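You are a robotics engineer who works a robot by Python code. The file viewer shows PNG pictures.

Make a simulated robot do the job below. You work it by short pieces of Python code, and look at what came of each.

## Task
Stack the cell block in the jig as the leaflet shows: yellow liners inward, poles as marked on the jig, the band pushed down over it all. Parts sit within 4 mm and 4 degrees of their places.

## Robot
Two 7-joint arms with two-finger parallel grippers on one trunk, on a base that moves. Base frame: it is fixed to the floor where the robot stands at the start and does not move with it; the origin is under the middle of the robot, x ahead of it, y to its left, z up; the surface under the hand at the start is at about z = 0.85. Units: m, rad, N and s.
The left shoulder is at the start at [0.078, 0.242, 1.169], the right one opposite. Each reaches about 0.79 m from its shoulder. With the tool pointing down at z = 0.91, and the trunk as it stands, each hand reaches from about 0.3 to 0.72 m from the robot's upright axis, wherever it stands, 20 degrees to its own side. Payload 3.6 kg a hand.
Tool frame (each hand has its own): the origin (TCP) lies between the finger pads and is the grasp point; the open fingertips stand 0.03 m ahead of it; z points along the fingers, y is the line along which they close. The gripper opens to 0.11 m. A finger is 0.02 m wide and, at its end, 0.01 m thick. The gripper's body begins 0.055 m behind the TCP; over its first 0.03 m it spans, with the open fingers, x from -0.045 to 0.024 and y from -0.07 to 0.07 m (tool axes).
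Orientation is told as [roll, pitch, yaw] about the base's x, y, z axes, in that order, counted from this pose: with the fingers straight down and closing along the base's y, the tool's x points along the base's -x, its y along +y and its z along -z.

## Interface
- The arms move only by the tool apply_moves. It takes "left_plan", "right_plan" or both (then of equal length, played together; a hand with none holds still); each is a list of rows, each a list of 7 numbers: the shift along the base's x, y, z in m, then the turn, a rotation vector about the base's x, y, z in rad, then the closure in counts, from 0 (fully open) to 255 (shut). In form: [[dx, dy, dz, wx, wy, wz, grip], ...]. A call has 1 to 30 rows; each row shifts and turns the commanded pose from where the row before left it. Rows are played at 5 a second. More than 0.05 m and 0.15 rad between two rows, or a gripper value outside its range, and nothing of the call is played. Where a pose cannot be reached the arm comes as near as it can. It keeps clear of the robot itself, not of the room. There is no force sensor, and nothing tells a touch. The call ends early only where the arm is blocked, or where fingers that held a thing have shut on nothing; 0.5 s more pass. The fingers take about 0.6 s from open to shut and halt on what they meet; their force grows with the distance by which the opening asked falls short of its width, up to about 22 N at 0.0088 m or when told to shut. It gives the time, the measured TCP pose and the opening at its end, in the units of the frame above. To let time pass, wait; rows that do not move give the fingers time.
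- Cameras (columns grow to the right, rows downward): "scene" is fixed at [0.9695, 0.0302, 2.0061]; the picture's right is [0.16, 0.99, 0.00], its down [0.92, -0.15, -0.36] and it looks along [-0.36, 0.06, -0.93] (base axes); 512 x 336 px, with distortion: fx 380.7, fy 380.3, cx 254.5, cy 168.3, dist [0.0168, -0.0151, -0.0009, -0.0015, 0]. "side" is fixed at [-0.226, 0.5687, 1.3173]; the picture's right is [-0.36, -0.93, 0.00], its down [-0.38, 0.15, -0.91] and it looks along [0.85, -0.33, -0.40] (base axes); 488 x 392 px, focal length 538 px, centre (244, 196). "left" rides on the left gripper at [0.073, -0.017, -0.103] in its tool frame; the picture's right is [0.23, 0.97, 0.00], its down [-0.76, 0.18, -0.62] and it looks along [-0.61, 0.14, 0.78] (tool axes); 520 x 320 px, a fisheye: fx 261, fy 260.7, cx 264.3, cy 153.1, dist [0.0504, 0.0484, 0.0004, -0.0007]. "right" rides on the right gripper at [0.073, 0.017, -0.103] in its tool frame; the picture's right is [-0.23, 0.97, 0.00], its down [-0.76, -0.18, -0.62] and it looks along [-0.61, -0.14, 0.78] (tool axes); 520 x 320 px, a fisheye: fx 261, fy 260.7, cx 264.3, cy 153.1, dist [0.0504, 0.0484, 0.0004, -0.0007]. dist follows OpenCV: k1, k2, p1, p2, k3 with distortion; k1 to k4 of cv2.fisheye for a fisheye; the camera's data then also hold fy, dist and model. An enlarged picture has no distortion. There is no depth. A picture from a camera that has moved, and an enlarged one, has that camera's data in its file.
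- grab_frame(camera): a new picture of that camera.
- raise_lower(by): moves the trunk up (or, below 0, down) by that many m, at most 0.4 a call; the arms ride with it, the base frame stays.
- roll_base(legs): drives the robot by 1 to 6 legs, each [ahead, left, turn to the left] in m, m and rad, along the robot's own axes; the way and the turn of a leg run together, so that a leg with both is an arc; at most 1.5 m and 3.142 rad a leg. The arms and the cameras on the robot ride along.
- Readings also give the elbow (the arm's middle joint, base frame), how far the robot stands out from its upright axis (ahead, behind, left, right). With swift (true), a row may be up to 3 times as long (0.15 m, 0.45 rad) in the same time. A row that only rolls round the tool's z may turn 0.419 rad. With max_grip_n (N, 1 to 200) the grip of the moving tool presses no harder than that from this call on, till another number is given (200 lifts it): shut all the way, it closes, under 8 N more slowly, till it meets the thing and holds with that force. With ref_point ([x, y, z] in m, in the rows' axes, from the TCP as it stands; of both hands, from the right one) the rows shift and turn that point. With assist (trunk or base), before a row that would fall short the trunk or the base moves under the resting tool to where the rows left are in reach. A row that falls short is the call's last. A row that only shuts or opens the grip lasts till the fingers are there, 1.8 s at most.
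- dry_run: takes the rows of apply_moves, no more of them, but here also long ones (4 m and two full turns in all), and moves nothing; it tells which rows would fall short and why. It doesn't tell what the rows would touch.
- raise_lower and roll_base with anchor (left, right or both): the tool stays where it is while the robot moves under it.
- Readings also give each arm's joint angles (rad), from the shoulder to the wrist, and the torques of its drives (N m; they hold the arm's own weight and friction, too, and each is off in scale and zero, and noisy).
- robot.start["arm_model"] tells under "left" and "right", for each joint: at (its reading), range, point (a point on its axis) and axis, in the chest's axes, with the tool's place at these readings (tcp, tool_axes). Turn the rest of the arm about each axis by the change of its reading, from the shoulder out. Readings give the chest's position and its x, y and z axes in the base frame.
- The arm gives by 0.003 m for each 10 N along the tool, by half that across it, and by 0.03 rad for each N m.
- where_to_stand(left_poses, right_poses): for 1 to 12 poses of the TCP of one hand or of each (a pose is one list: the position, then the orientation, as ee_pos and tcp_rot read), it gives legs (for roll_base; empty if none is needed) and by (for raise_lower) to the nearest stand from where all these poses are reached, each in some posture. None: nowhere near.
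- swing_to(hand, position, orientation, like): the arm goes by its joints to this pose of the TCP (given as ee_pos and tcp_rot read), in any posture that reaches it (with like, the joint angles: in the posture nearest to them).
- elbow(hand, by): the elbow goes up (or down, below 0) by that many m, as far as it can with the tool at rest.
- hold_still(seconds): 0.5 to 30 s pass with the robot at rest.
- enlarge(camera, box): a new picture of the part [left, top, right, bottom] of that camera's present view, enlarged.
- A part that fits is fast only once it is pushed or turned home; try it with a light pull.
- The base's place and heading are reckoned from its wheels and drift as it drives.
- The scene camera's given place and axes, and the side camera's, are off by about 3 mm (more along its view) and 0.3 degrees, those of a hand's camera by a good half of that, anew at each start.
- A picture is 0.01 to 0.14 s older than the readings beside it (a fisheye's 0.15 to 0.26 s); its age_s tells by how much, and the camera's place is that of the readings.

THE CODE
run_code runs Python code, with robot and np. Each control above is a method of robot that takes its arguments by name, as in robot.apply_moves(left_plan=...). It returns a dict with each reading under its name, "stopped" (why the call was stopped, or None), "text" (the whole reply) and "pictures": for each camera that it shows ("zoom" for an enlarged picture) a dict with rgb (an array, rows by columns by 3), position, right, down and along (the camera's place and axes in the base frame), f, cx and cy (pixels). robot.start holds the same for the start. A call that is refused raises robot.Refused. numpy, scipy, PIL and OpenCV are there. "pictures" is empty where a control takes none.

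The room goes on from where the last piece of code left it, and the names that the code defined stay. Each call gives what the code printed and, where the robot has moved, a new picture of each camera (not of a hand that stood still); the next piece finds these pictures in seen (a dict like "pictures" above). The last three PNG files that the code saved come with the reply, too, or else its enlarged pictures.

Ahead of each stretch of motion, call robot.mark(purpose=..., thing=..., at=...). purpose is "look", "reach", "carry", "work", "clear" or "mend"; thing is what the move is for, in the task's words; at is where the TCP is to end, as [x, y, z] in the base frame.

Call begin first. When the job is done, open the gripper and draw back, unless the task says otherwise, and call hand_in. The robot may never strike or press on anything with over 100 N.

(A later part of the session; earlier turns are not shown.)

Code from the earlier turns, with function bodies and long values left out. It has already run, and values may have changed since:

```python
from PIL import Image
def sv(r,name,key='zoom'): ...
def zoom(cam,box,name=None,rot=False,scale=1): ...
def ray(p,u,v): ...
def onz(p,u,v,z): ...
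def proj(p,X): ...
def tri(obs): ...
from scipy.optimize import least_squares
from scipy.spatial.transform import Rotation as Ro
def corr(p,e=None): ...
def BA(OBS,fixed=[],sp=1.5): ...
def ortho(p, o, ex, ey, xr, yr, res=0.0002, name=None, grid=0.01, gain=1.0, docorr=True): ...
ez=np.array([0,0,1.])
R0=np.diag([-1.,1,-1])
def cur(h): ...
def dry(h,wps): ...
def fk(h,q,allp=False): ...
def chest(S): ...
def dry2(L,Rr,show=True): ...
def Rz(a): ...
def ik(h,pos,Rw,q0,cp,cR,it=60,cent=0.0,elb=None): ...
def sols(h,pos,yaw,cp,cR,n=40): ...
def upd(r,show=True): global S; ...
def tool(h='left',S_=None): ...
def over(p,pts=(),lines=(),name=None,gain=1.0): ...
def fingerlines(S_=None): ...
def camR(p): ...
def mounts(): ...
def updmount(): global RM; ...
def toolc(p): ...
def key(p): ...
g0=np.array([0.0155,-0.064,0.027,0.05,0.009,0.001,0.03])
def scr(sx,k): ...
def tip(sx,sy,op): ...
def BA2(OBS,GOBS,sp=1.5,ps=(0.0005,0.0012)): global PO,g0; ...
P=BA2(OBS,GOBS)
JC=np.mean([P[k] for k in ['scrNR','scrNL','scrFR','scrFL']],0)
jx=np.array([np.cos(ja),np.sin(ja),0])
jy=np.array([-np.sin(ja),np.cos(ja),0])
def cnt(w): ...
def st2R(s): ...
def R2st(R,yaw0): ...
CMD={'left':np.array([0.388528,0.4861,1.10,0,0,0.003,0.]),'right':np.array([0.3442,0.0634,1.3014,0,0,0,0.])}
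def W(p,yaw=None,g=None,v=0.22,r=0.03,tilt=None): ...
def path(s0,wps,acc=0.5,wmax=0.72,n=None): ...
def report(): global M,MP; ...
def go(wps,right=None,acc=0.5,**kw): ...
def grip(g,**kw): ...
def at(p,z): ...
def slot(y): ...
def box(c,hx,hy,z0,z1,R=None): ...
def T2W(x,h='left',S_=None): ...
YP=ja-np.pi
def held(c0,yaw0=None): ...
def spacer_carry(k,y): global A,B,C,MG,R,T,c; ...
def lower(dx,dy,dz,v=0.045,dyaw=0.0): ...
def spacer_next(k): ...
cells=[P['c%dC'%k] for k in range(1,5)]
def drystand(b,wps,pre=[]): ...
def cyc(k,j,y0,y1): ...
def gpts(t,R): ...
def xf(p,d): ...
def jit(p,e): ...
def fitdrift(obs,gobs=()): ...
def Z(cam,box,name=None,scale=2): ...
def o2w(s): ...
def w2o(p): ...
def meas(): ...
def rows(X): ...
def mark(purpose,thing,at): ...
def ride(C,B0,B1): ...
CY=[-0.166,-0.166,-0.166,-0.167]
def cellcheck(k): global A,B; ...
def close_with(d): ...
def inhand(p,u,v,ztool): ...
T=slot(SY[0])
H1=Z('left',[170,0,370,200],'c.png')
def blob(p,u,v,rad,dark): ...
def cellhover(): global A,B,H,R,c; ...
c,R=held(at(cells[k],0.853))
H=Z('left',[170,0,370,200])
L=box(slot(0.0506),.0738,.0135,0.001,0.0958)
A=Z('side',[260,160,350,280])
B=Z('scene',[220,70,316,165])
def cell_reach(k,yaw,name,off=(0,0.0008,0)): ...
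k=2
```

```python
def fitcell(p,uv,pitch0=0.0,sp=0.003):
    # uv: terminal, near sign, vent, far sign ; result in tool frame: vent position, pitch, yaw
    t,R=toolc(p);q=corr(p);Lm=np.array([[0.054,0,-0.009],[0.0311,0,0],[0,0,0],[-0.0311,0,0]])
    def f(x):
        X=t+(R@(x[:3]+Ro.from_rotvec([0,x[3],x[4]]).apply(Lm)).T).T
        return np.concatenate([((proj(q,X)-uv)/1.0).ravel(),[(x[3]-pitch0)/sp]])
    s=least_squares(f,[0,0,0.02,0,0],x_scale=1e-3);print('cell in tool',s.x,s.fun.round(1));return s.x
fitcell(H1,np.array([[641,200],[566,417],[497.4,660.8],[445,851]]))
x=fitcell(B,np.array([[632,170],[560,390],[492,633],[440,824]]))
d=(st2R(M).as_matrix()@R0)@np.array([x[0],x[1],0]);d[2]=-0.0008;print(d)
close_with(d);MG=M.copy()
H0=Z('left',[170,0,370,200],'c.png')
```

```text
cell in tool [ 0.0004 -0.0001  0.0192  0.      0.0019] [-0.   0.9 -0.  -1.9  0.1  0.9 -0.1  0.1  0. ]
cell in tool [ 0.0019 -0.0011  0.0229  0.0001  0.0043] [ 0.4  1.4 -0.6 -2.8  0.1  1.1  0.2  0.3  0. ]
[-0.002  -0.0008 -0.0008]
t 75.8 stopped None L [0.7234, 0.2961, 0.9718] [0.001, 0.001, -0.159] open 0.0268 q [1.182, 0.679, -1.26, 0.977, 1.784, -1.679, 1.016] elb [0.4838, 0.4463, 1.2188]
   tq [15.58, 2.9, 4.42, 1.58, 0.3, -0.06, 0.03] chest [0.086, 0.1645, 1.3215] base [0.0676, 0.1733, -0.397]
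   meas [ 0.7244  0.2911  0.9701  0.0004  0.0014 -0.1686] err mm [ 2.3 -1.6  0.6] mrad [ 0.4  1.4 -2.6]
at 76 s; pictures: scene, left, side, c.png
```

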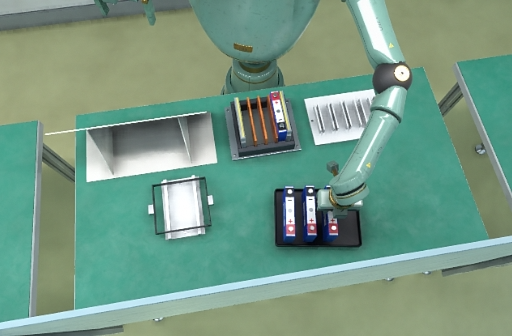

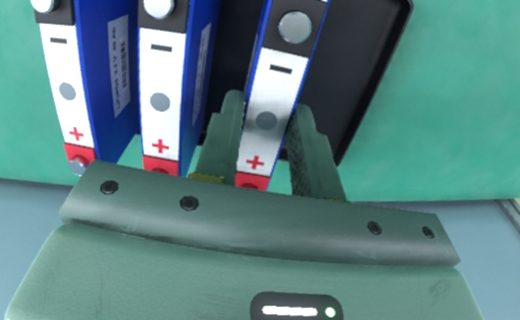

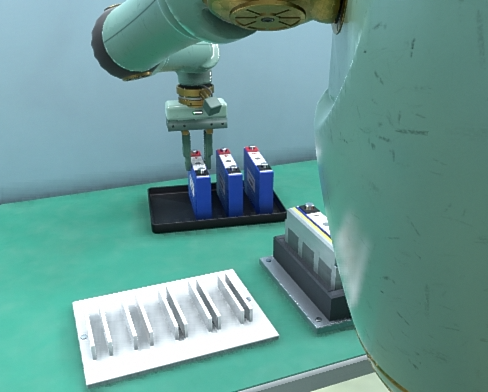

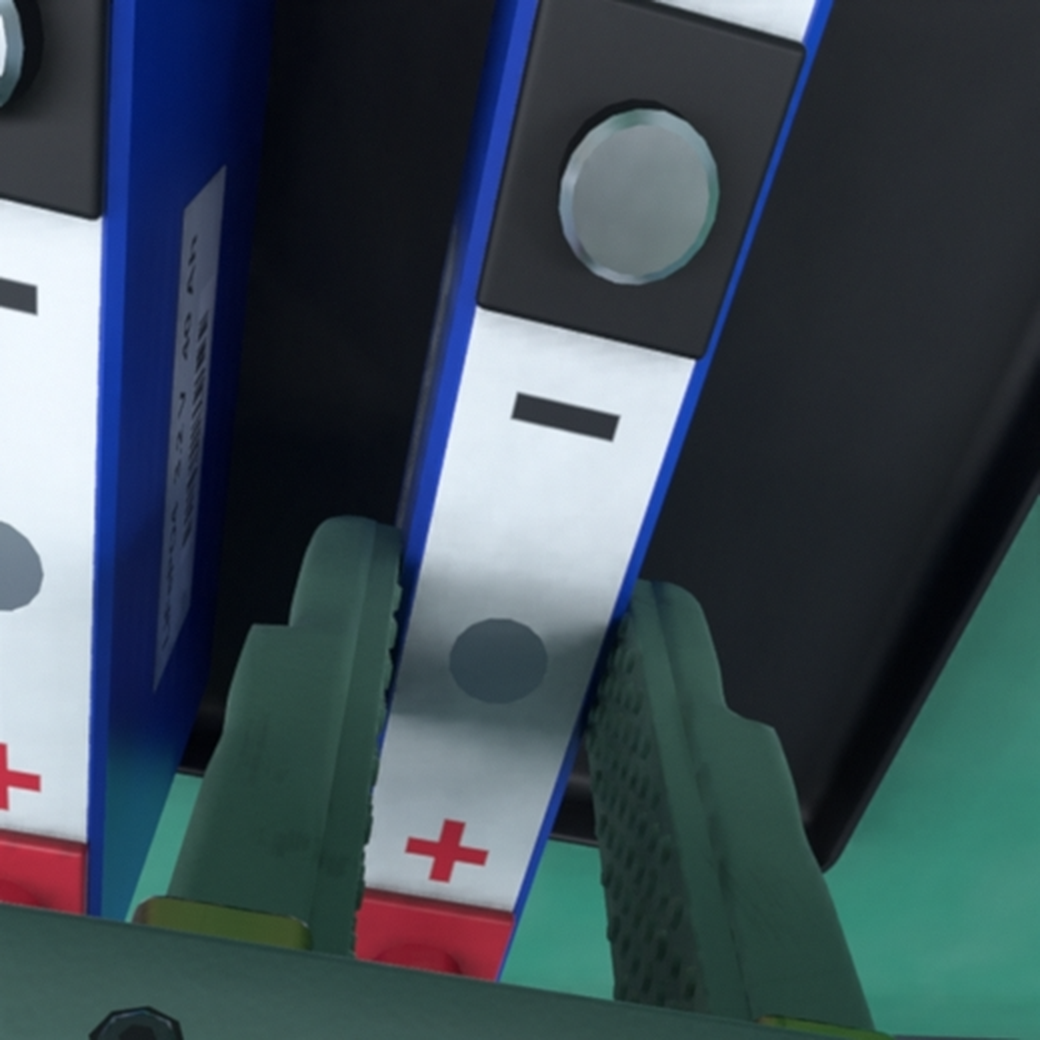

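```python
CMD['left'][0]+=0.0012;CMD['left'][1]-=0.001
def held(c0=None,yaw0=None):
    Rg=st2R(MG).as_matrix();up=Rg.T@ez;Rl=Ro.from_rotvec([0,np.arctan2(up[0],up[2]),0]).as_matrix()
    Rn=st2R(M).as_matrix();return M[:3]+Rn@(np.array([XH,0,-ZH])+Rl@[0,0,-0.097]),Rn@Rl
XH,ZH=0.0,0.020
T=slot(-0.0175);C0=CMD['left'].copy()
mark('carry','second cell',at(T,0.978))
go([W(at(C0,0.995),v=0.08,r=0.003),W(at(C0,1.085),v=0.15,r=0.003),W(at(C0,1.11),r=0.015),W(at(T,1.11)+[0.012,0.005,0],YP+0.1,r=0.01),W(at(T,1.088),YP,v=0.1,r=0.005),W(at(T,1.062),v=0.08)])
C=cellhover()
```

```text
t 82.1 stopped None L [0.3888, 0.1314, 1.0625] [-0.004, -0.003, -3.131] open 0.0268 q [1.035, 0.476, -1.216, 2.206, 2.135, -2.468, -0.208] elb [0.4713, 0.3957, 1.1674]
   tq [14.25, -1.03, 7.21, 2.79, -0.03, -0.1, -0.04] chest [0.0848, 0.1644, 1.322] base [0.0676, 0.1733, -0.397]
   rows 29
   meas [ 0.3876  0.129   1.0622  0.0041  0.004  -3.1394] err mm [-0.5 -0.1  0.2] mrad [ 4.1  4.  -1.1]
(498.0, 660.2, array([84.9, 97.7])) (637.4, 203.3, array([141.7, 160.4])) [0.0001 0.     0.0201] [ 0.054  -0.0001  0.0111]
bottom [0.387  0.1295 0.9452] slot [0.3881 0.1292 0.8605] [np.float64(0.004080520571849803), np.float64(0.00542553254112975), np.float64(-3.1394307689787073)]
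at 82 s; pictures: scene, left, side, a.png, b.png, c.png
```

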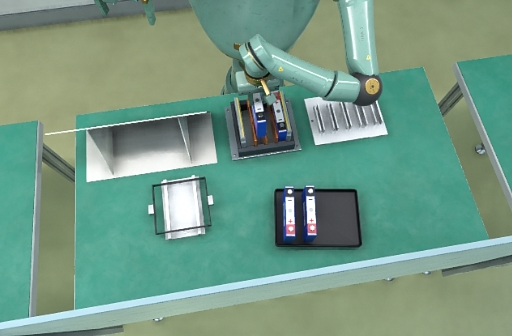

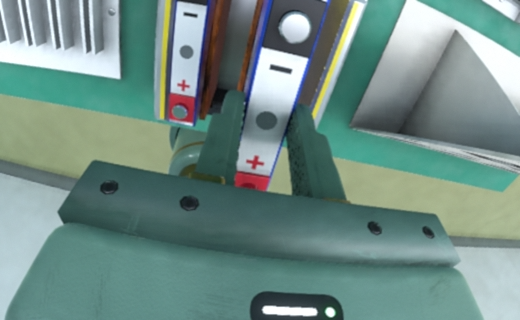

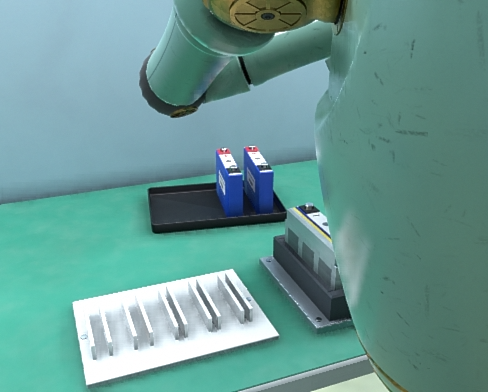

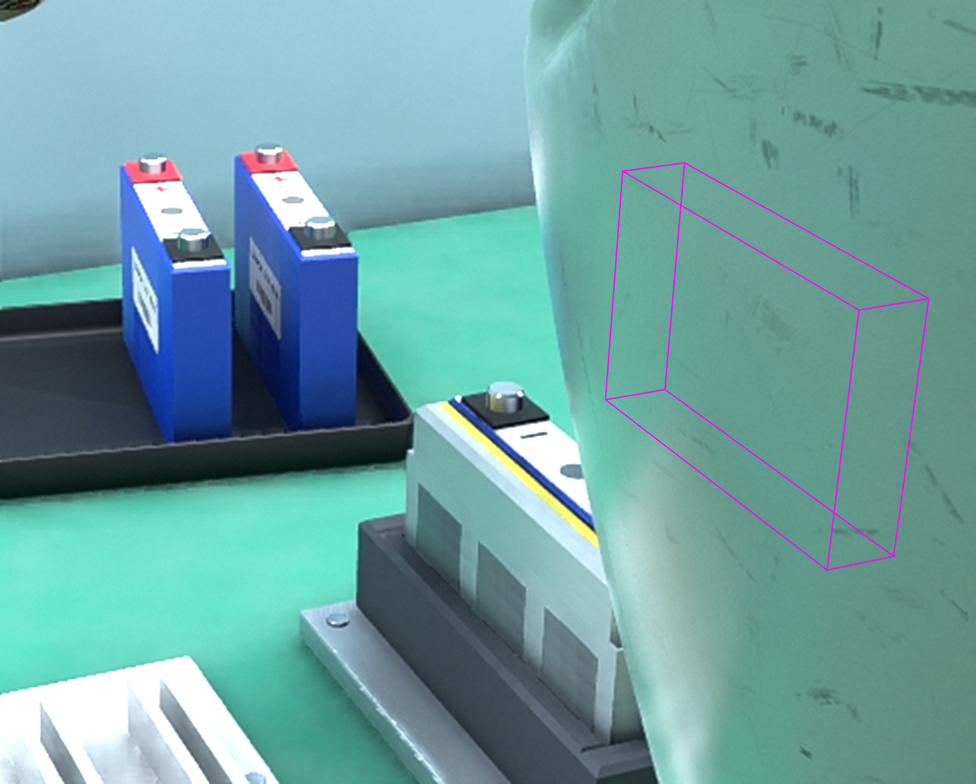

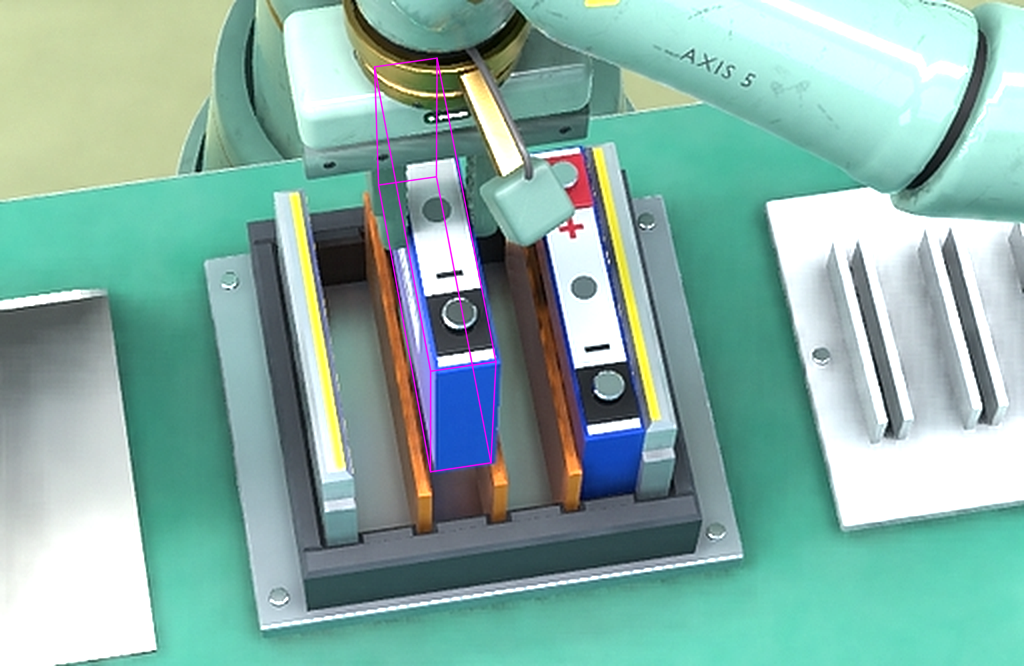

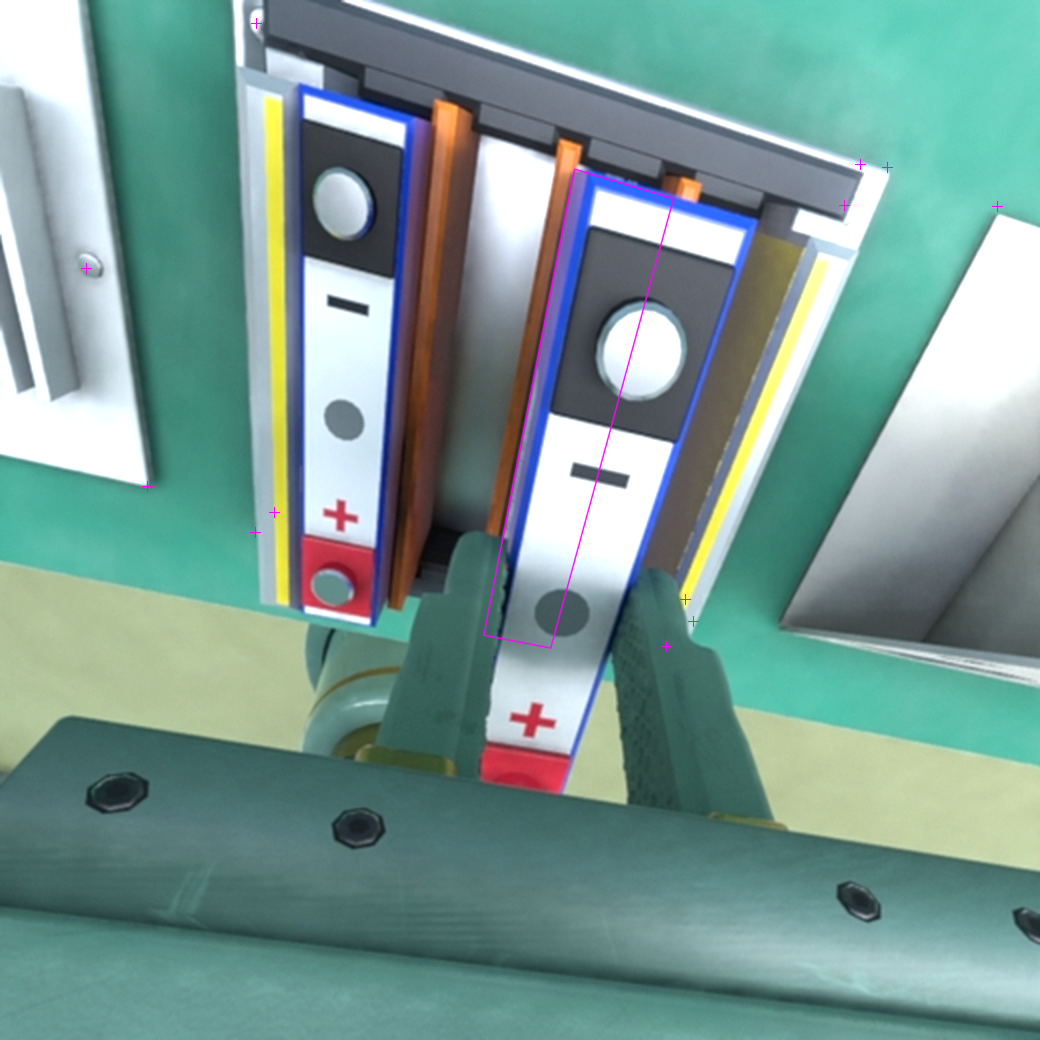

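```python
def pnp(hp,obs,gobs=(),sig=(.002,.002,.001,.003,.003,.02)):
    def J(p,e):
        t,_=toolc(hp);R=Ro.from_rotvec(e[3:]).as_matrix();q=dict(p);q['position']=t+e[:3]+R@(np.array(p['position'])-t)
        for k_ in ('right','down','along'): q[k_]=R@np.array(p[k_])
        return q
    def f(e):
        r=[e/np.array(sig)]
        for p,u,v,X in obs: r.append((proj(corr(J(p,e)),X)[0]-[u,v])/1.5)
        t,R=toolc(J(hp,e))
        for p,u,v,l in gobs: r.append((proj(corr(p),t+R@np.array(l))[0]-[u,v])/1.0)
        return np.concatenate(r)
    s=least_squares(f,np.zeros(6),x_scale=1e-3,loss='soft_l1',f_scale=2);t,R=toolc(J(hp,s.x))
    m=np.array(list(t)+R2st(R@R0.T,CMD['left'][5]));print('e',s.x,'res',s.fun[6:].round(1),'\npose',m,'\nM   ',M)
    return m,(lambda p:J(p,s.x))
o1=[(C,998,215,P['leaf']),(C,889,173,P['bFR']),(C,862,172,P['jFR']),(C,90,265,P['rscr']),(C,150,484,P['rNR'])]
g1=[(B,328,164,scr(1,2)(g0)),(B,383,157,scr(1,1)(g0)),(B,566,130,scr(1,-2)(g0)),(B,436,209,[0,0,0.02]),(B,458,314,[0.054,0,0.011])]
m,_=pnp(C,o1);m,_=pnp(C,[],g1);m,JJ=pnp(C,o1,g1)
ims=[ortho(JJ(C),at(JC,z),jy,jx,(-.09,.09),yr,0.00015,gain=1.1) for z in (0.935,0.946) for yr in ((-.085,-.06),(.06,.085))]
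Image.fromarray(np.vstack(ims)).save('a.png')
```

```text
e [0.0008 0.0008 0.0007 0.0018 0.0004 0.0086] res [-0.2 -0.8 -0.2  0.8  0.7 -0.2  0.2  0.3 -1.1  0. ] 
pose [ 0.3877  0.1296  1.0628  0.0059  0.0051 -3.1306] 
M    [ 0.3876  0.129   1.0622  0.0041  0.004  -3.1394]
e [ 0.0013  0.0013  0.0003 -0.0009 -0.0002  0.001 ] res [ 1.2  0.3 -0.4 -0.3 -1.5  0.7  0.3  0.7  0.2 -1.9] 
pose [ 0.3883  0.1302  1.0624  0.0032  0.0045 -3.1382] 
M    [ 0.3876  0.129   1.0622  0.0041  0.004  -3.1394]
e [0.0013 0.0012 0.0007 0.0002 0.0028 0.0079] res [-0.2 -0.9 -0.2  0.8  0.7  0.   0.   0.8 -1.1  0.3  1.2  1.  -0.5  0.  -1.7 -0.1 -0.   0.   0.7 -2.4] 
pose [ 0.3882  0.13    1.0628  0.0042  0.0074 -3.1313] 
M    [ 0.3876  0.129   1.0622  0.0041  0.004  -3.1394]
at 82 s; pictures: a.png
```

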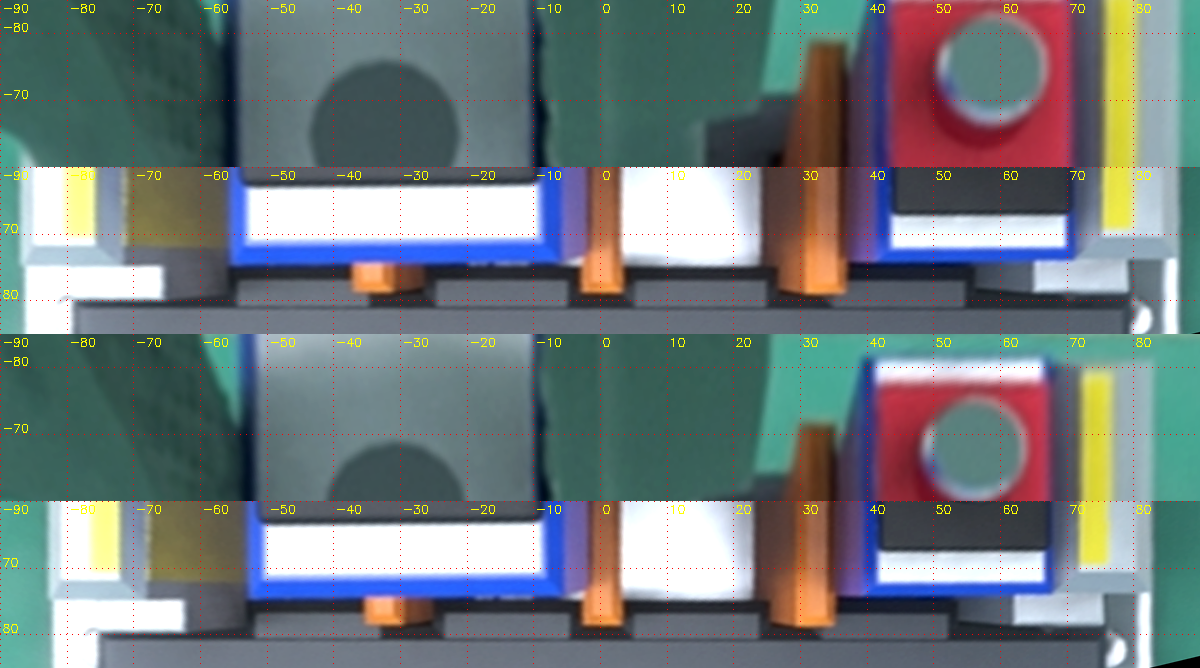

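```python
def lower(dx,dy,dz,v=0.045,dyaw=0.0,dt=(0,0)):
    C0=CMD['left'].copy()
    return go([W(C0[:3]+[dx,dy,-0.005],C0[5]+dyaw,v=0.025,r=0.001,tilt=C0[3:5]+dt),W(C0[:3]+[dx,dy,-0.018],v=0.03,r=0.001),W(C0[:3]+[dx,dy,dz],v=v)])
lower(0.0,-0.0005,0.978-1.0626,v=0.055,dyaw=-0.006,dt=(-0.0035,-0.005))
H=Z('left',[170,0,370,200],'c.png');print(blob(H,498,661,46,True))
c,R=held();print('bottom',c,'slot',T,R2st(R,0))
B=Z('scene',[220,70,316,165]);over(B,[],box(T,.0738,.0135,0.001,0.0958)[1:2],'b.png',1.3)
```

```text
t 84.6 stopped None L [0.3881, 0.1315, 0.9779] [-0.003, 0.004, -3.131] open 0.0268 q [0.709, 0.442, -1.133, 2.101, 1.761, -2.442, -0.456] elb [0.4139, 0.4096, 1.0947]
   tq [13.39, -0.91, 5.38, 5.41, -0.02, -0.07, 0.03] chest [0.0847, 0.1644, 1.3217] base [0.0676, 0.1733, -0.397]
   rows 10
   meas [ 0.3867  0.1292  0.9777  0.0025 -0.0037 -3.1396] err mm [-1.4  0.5  0.3] mrad [6.  1.3 4.7]
(497.9, 660.2, array([84.9, 97.6]))
bottom [0.387  0.1295 0.8607] slot [0.3881 0.1292 0.8605] [np.float64(0.002489672403537453), np.float64(-0.0022266935606884597), np.float64(-3.1396106840805786)]
at 85 s; pictures: scene, left, side, c.png, b.png
```

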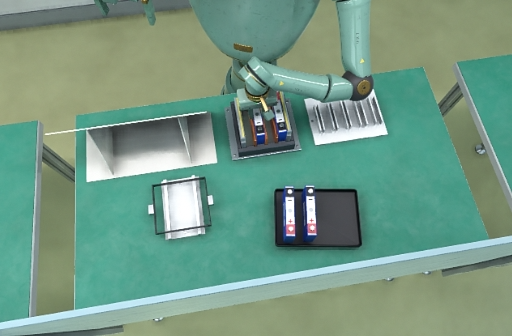

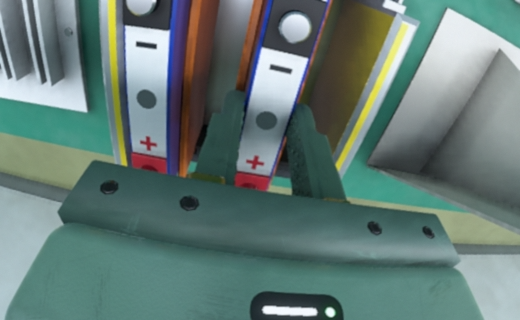

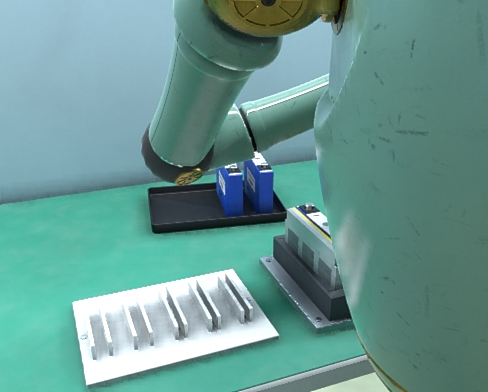

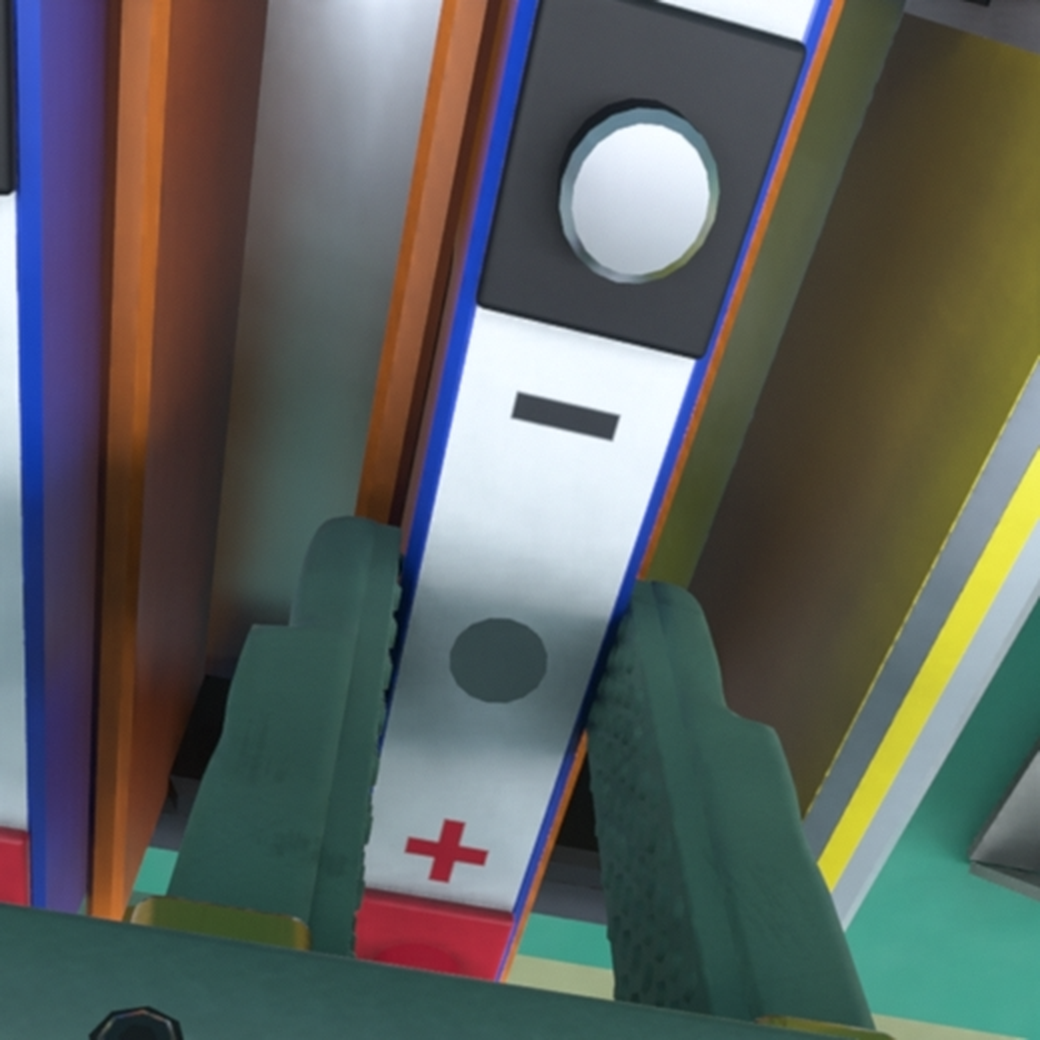

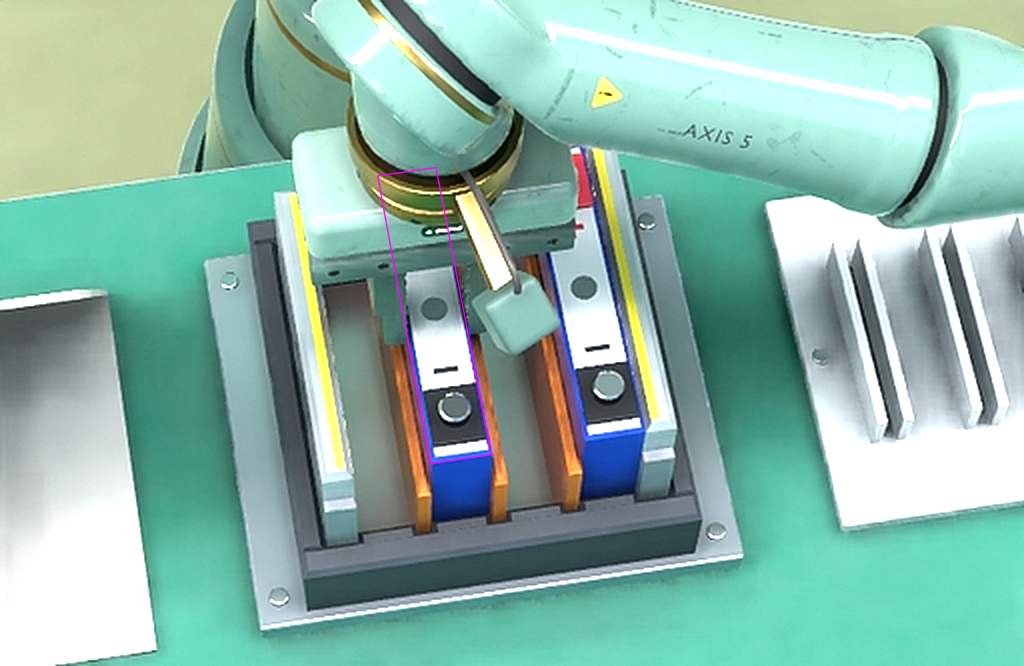

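```python
mark('clear','second cell',at(T,1.03))
grip(cnt(0.046))
def cell_reach(k,yaw,name,off=(0,0.0,0)):
    C0=CMD['left'].copy();t=cells[k]+off
    mark('reach',name,at(t,0.970))
    go([W(at(C0,1.005),v=0.12,r=0.003),W(at(C0,1.035),v=0.15,r=0.025),W(at(t,1.035),yaw,r=0.03,tilt=[-0.002,0]),W(at(t,0.995),v=0.12,r=0.004),W(at(t,0.9703),v=0.06)])
    cellcheck(k)
k=1;cell_reach(k,CY[k]-np.pi-0.003,'third cell',off=(0.0003,-0.0003,0))
C=Z('scene',[220,80,306,165],'c.png')
```

```text
t 85.1 stopped None L [0.3881, 0.1301, 0.9782] [-0.002, 0.005, -3.135] open 0.0458 q [0.707, 0.442, -1.131, 2.1, 1.759, -2.44, -0.464] elb [0.4103, 0.4108, 1.0946]
   tq [10.38, -0.78, 4.31, 4.25, -0.14, -0.07, 0.04] chest [0.0845, 0.1643, 1.3219] base [0.0675, 0.1733, -0.397]
   meas [ 0.3874  0.1281  0.9785  0.0008 -0.0042 -3.1448] err mm [-0.7 -0.6  1.1] mrad [ 4.3  0.8 -0.5]
t 88.6 stopped None L [0.7136, 0.237, 0.97] [-0.004, -0.001, 2.98] open 0.0458 q [0.97, 0.412, -0.641, 0.951, 1.407, -2.023, -2.019] elb [0.4637, 0.3889, 1.1608]
   tq [17.11, 3.29, 3.68, 4.31, -0.08, -0.08, 0.05] chest [0.0846, 0.1642, 1.3217] base [0.0676, 0.1733, -0.397]
   rows 15
   meas [ 0.7125  0.2327  0.9702  0.004   0.0006 -3.3112] err mm [-2.2 -0.4 -0.1] mrad [ 6.   0.6 -0.6]
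cell in hand frame [-0.0017 -0.001  -0.0202]
at 89 s; pictures: scene, left, side, a.png, b.png, c.png
```

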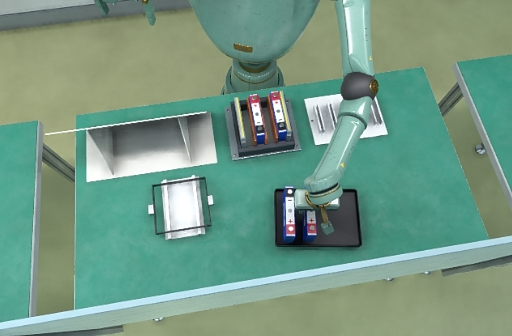

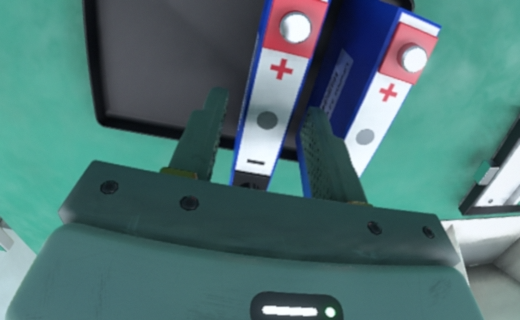

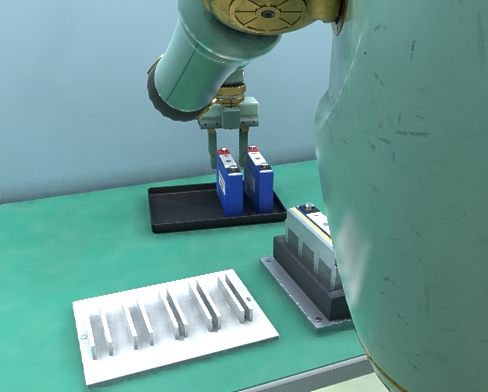

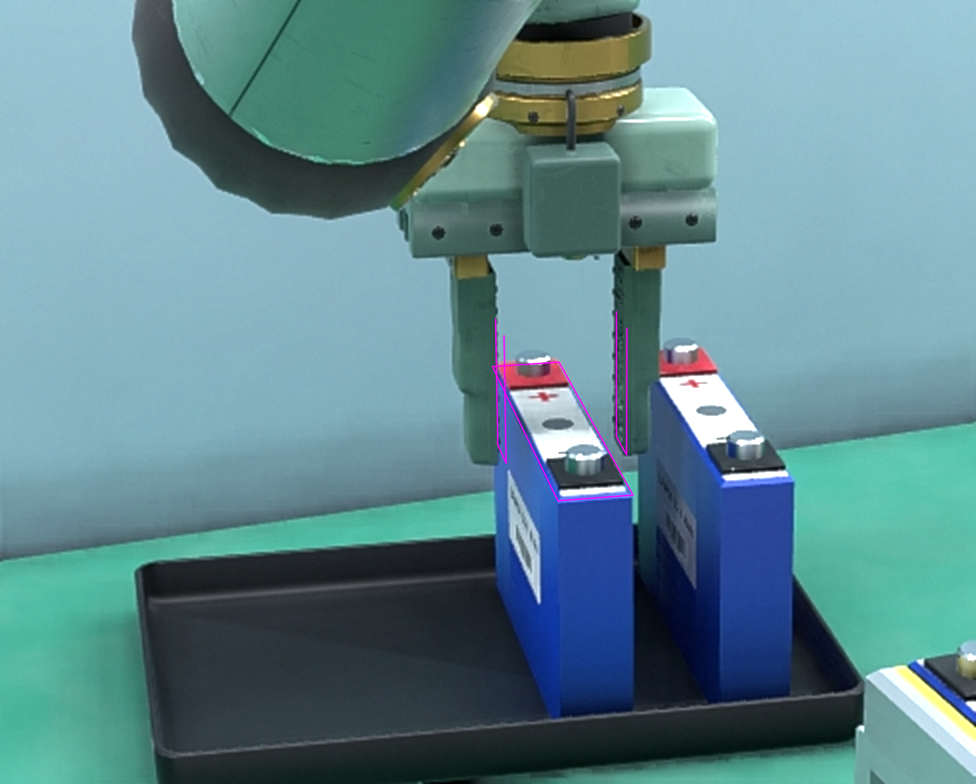

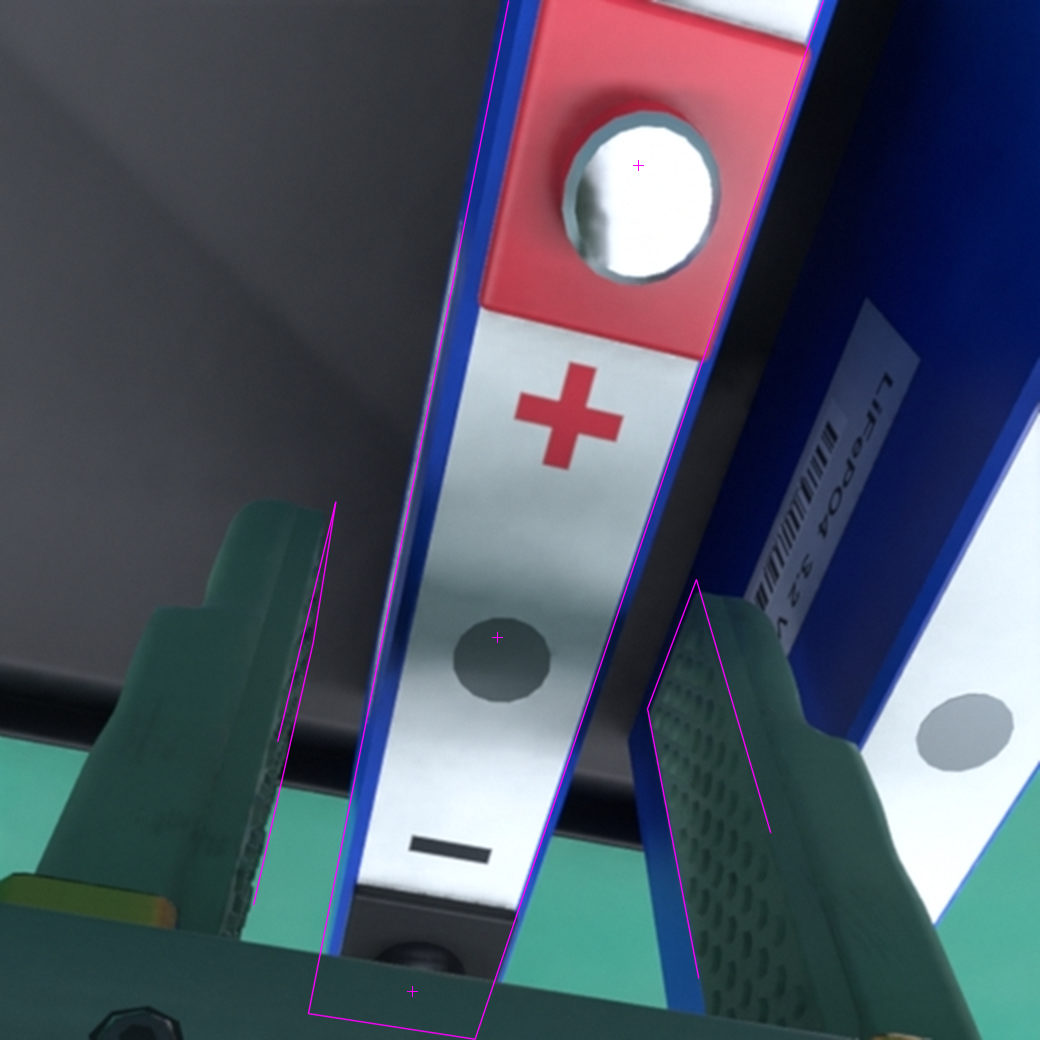

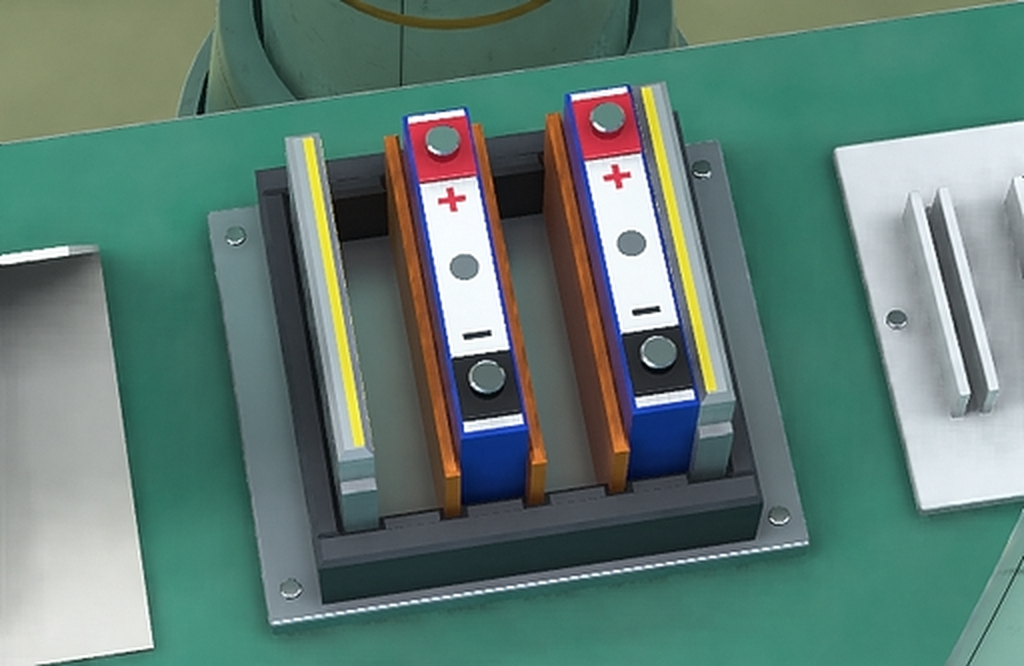

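```python
grip(255);MG=M.copy()
T=slot(0.0166);C0=CMD['left'].copy()
def cell_straight(name,off):
    mark('carry',name,at(T,0.99));t=T+off
    go([W(at(C0,0.995),v=0.08,r=0.003),W(at(C0,1.085),v=0.15,r=0.003),W(at(C0,1.11),r=0.015),W(at(t,1.11),YP-0.004,r=0.015,tilt=[-0.0035,0]),W(at(t,1.085),v=0.1,r=0.005),W(at(t,1.062),v=0.06)])
cell_straight('third cell',np.array([0.0,-0.0007,0]))
C=cellhover()
```

```text
t 89.3 stopped None L [0.7139, 0.2367, 0.9704] [-0.005, -0.001, 2.982] open 0.0267 q [0.974, 0.41, -0.642, 0.944, 1.405, -2.023, -2.021] elb [0.4637, 0.3859, 1.1627]
   tq [16.84, 3.74, 3.34, 4.15, -0.21, -0.01, 0.01] chest [0.0843, 0.1643, 1.3218] base [0.0675, 0.1733, -0.397]
   meas [ 0.7129  0.2323  0.9706  0.005   0.0006 -3.3103] err mm [-1.8 -0.8  0.3] mrad [7.  0.6 0.3]
t 93.2 stopped None L [0.3884, 0.164, 1.0619] [-0.002, -0.005, -3.136] open 0.0267 q [1.101, 0.613, -1.297, 2.302, 2.058, -2.285, -0.323] elb [0.4731, 0.4321, 1.1952]
   tq [14.26, 0.54, 6.96, 3.12, 0.05, 0.03, 0.04] chest [0.0849, 0.1644, 1.3223] base [0.0676, 0.1733, -0.397]
   rows 17
   meas [ 0.3875  0.1616  1.0616  0.0012  0.0062 -3.1459] err mm [-0.6 -1.  -0.4] mrad [ 4.7  6.2 -3.6]
(497.1, 659.1, array([83.7, 97.1])) (635.4, 209.4, array([143.9, 160.2])) [-0.0001 -0.      0.0206] [ 0.0534 -0.      0.0116]
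bottom [0.3869 0.1617 0.9446] slot [0.388  0.1633 0.8605] [np.float64(0.00124215200515188), np.float64(0.004808013404344144), np.float64(3.137310997407279)]
at 93 s; pictures: scene, left, side, a.png, b.png, c.png
```

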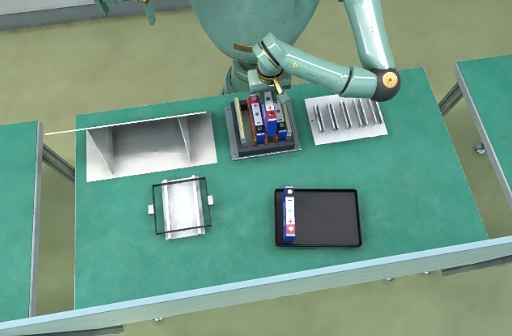

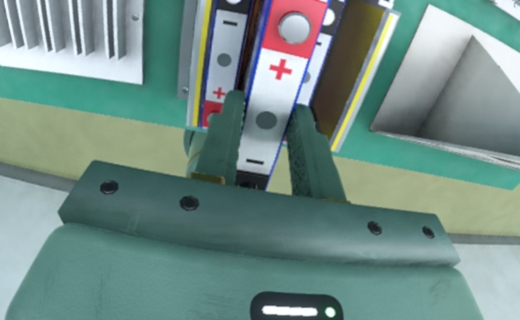

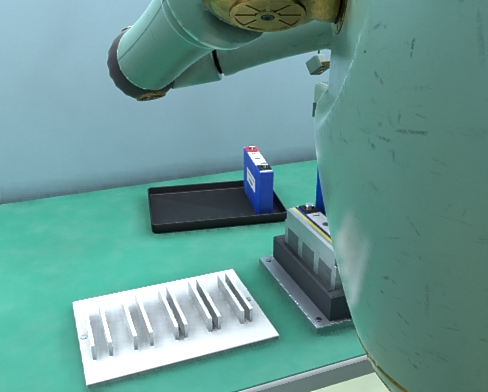

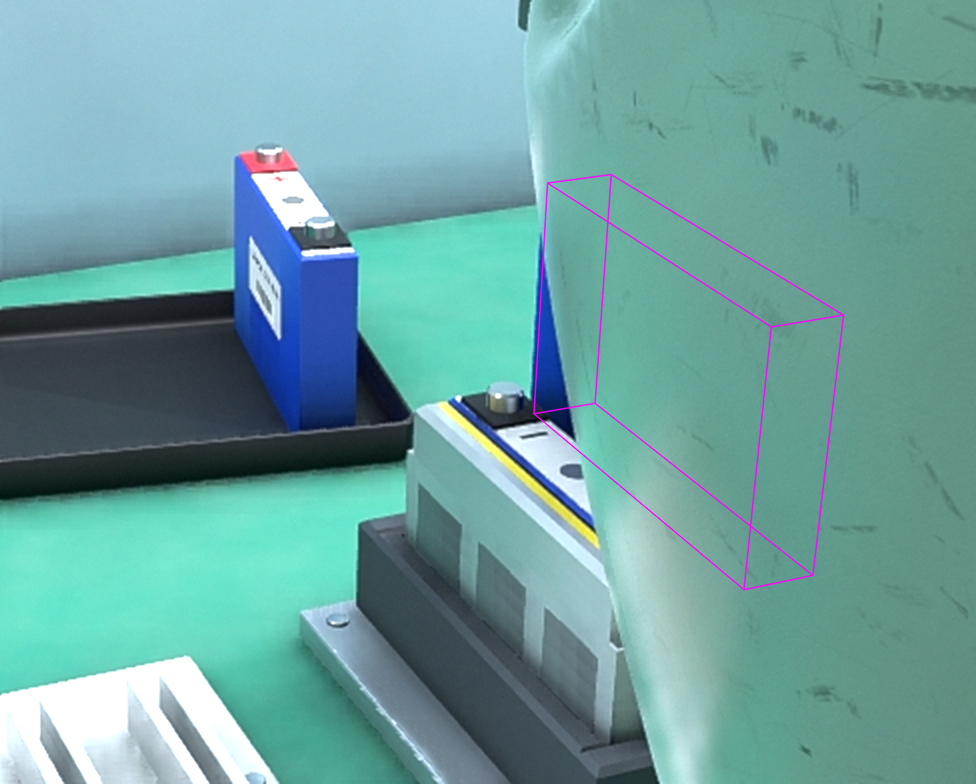

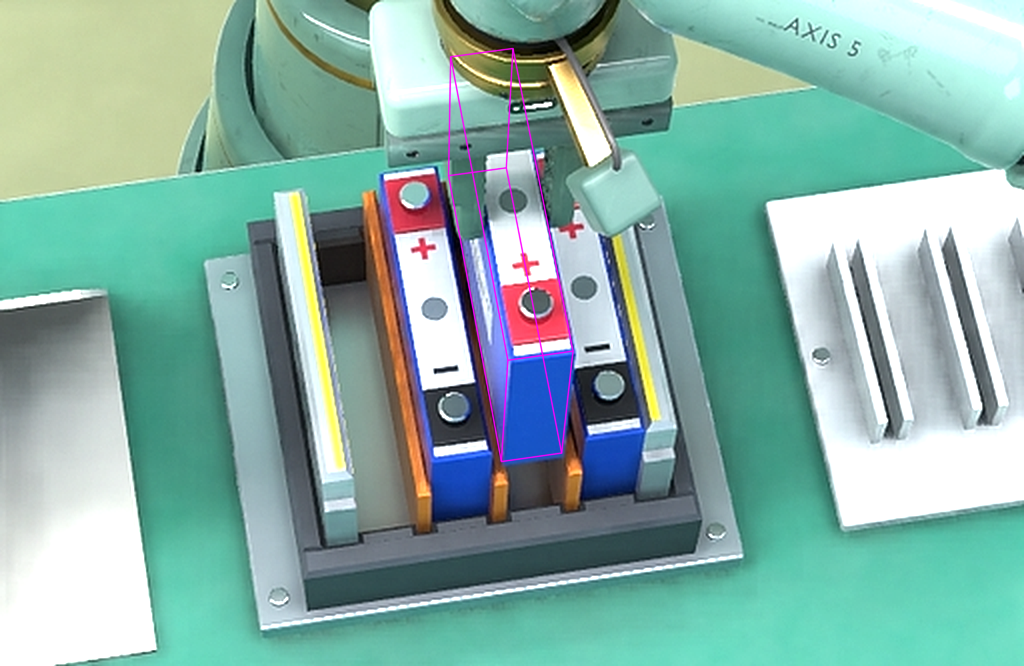

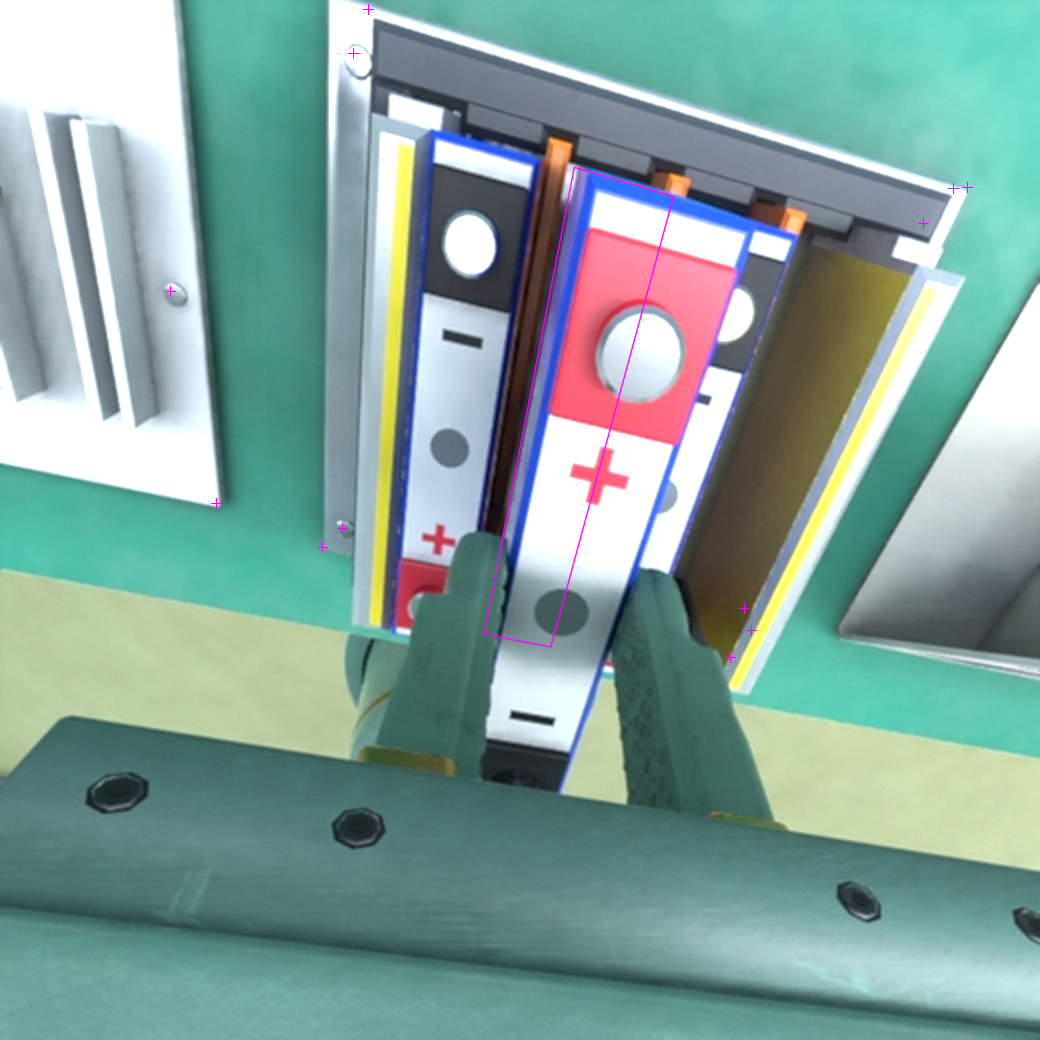

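```python
o1=[(C,966,194,P['bFR']),(C,950,196,P['jFR']),(C,175,294,P['rscr']),(C,219,505,P['rNR']),(C,359,61,P['scrFL']),(C,374,19,P['jFL']),(C,344,528,P['scrNL'])]
g1=[(B,411,154,scr(1,2)(g0)),(B,465,147,scr(1,1)(g0)),(B,648,121,scr(1,-2)(g0)),(B,512,200,[0,0,0.02]),(B,536,302,[0.054,0,0.011])]
m,_=pnp(C,o1);m,JJ=pnp(C,o1,g1)
Mo=M;M=m;c,R=held();M=Mo;print('bottom',c,'slot',T,R2st(R,-3))
ims=[ortho(JJ(C),at(JC,z),jy,jx,(-.09,.09),yr,0.00015,gain=1.1) for z in (0.935,0.946) for yr in ((.06,.085),)]
Image.fromarray(np.vstack(ims)).save('a.png')
```

```text
e [ 0.0015  0.001   0.0013  0.0007 -0.0008  0.0034] res [-0.5  0.4  0.7  0.2  0.   0.3  0.4 -0.3 -0.6 -0.4 -0.3 -0.6  0.4  0.9] 
pose [ 0.3882  0.1624  1.0627  0.0014  0.0062 -3.1432] 
M    [ 0.3875  0.1616  1.0616  0.0012  0.0062 -3.1459]
e [0.002  0.0009 0.0011 0.001  0.0013 0.0036] res [-0.2  0.6  0.9  0.7 -0.1  0.3  0.4 -0.4 -0.8 -0.4 -0.5 -0.4  0.4  0.9  1.  -0.2  0.3 -0.6 -1.3  0.4  0.3 -0.4 -0.6  0.1] 
pose [ 0.3887  0.1623  1.0625  0.0017  0.0084 -3.143 ] 
M    [ 0.3875  0.1616  1.0616  0.0012  0.0062 -3.1459]
bottom [0.3879 0.1625 0.9455] slot [0.388  0.1633 0.8605] [np.float64(0.0017120771803853705), np.float64(0.006914347408287748), np.float64(-3.1429805178099235)]
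at 93 s; pictures: a.png
```

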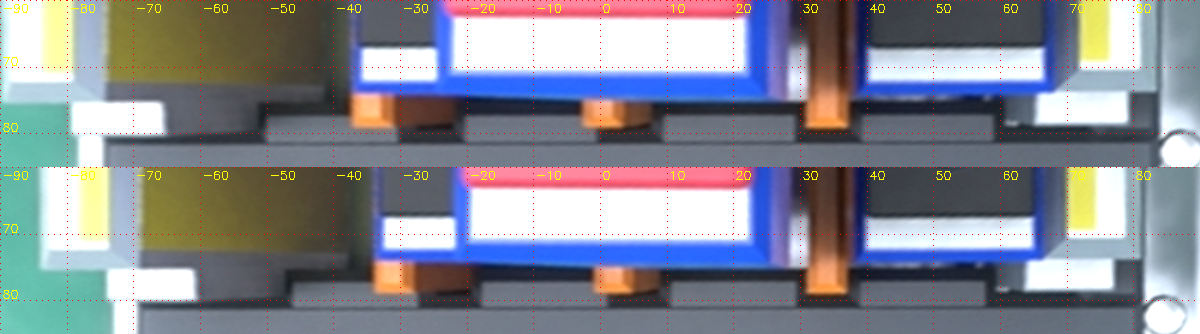

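```python
lower(-0.0001,0.0012,0.9900-1.0622,v=0.055,dyaw=0.004,dt=(-0.001,-0.003))
H=Z('left',[170,0,370,200],'c.png');print(blob(H,498,661,46,True))
c,R=held();print('bottom',c,'slot',T,R2st(R,0))
B=Z('scene',[220,70,316,165]);over(B,[],box(T+[0,0,0.012],.0738,.0135,0.001,0.0958)[1:2],'b.png',1.3)
```

```text
t 95.3 stopped None L [0.388, 0.1639, 0.9904] [-0.003, -0.002, -3.131] open 0.0267 q [0.867, 0.607, -1.295, 2.213, 1.747, -2.206, -0.497] elb [0.444, 0.4484, 1.1407]
   tq [13.79, -0.08, 6.59, 4.45, -0.3, -0.26, 0.07] chest [0.0846, 0.1643, 1.3223] base [0.0675, 0.1733, -0.397]
   rows 9
   meas [ 0.3867  0.1621  0.99    0.0028  0.002  -3.138 ] err mm [-1.2 -1.7  0.2] mrad [7.3 5.  0.3]
(496.9, 659.8, array([83.5, 97.4]))
bottom [0.3866 0.1624 0.873 ] slot [0.388  0.1633 0.8605] [np.float64(0.0028321809010372454), np.float64(0.0005309198007516097), np.float64(-3.13798105140008)]
at 95 s; pictures: scene, left, side, c.png, b.png
```

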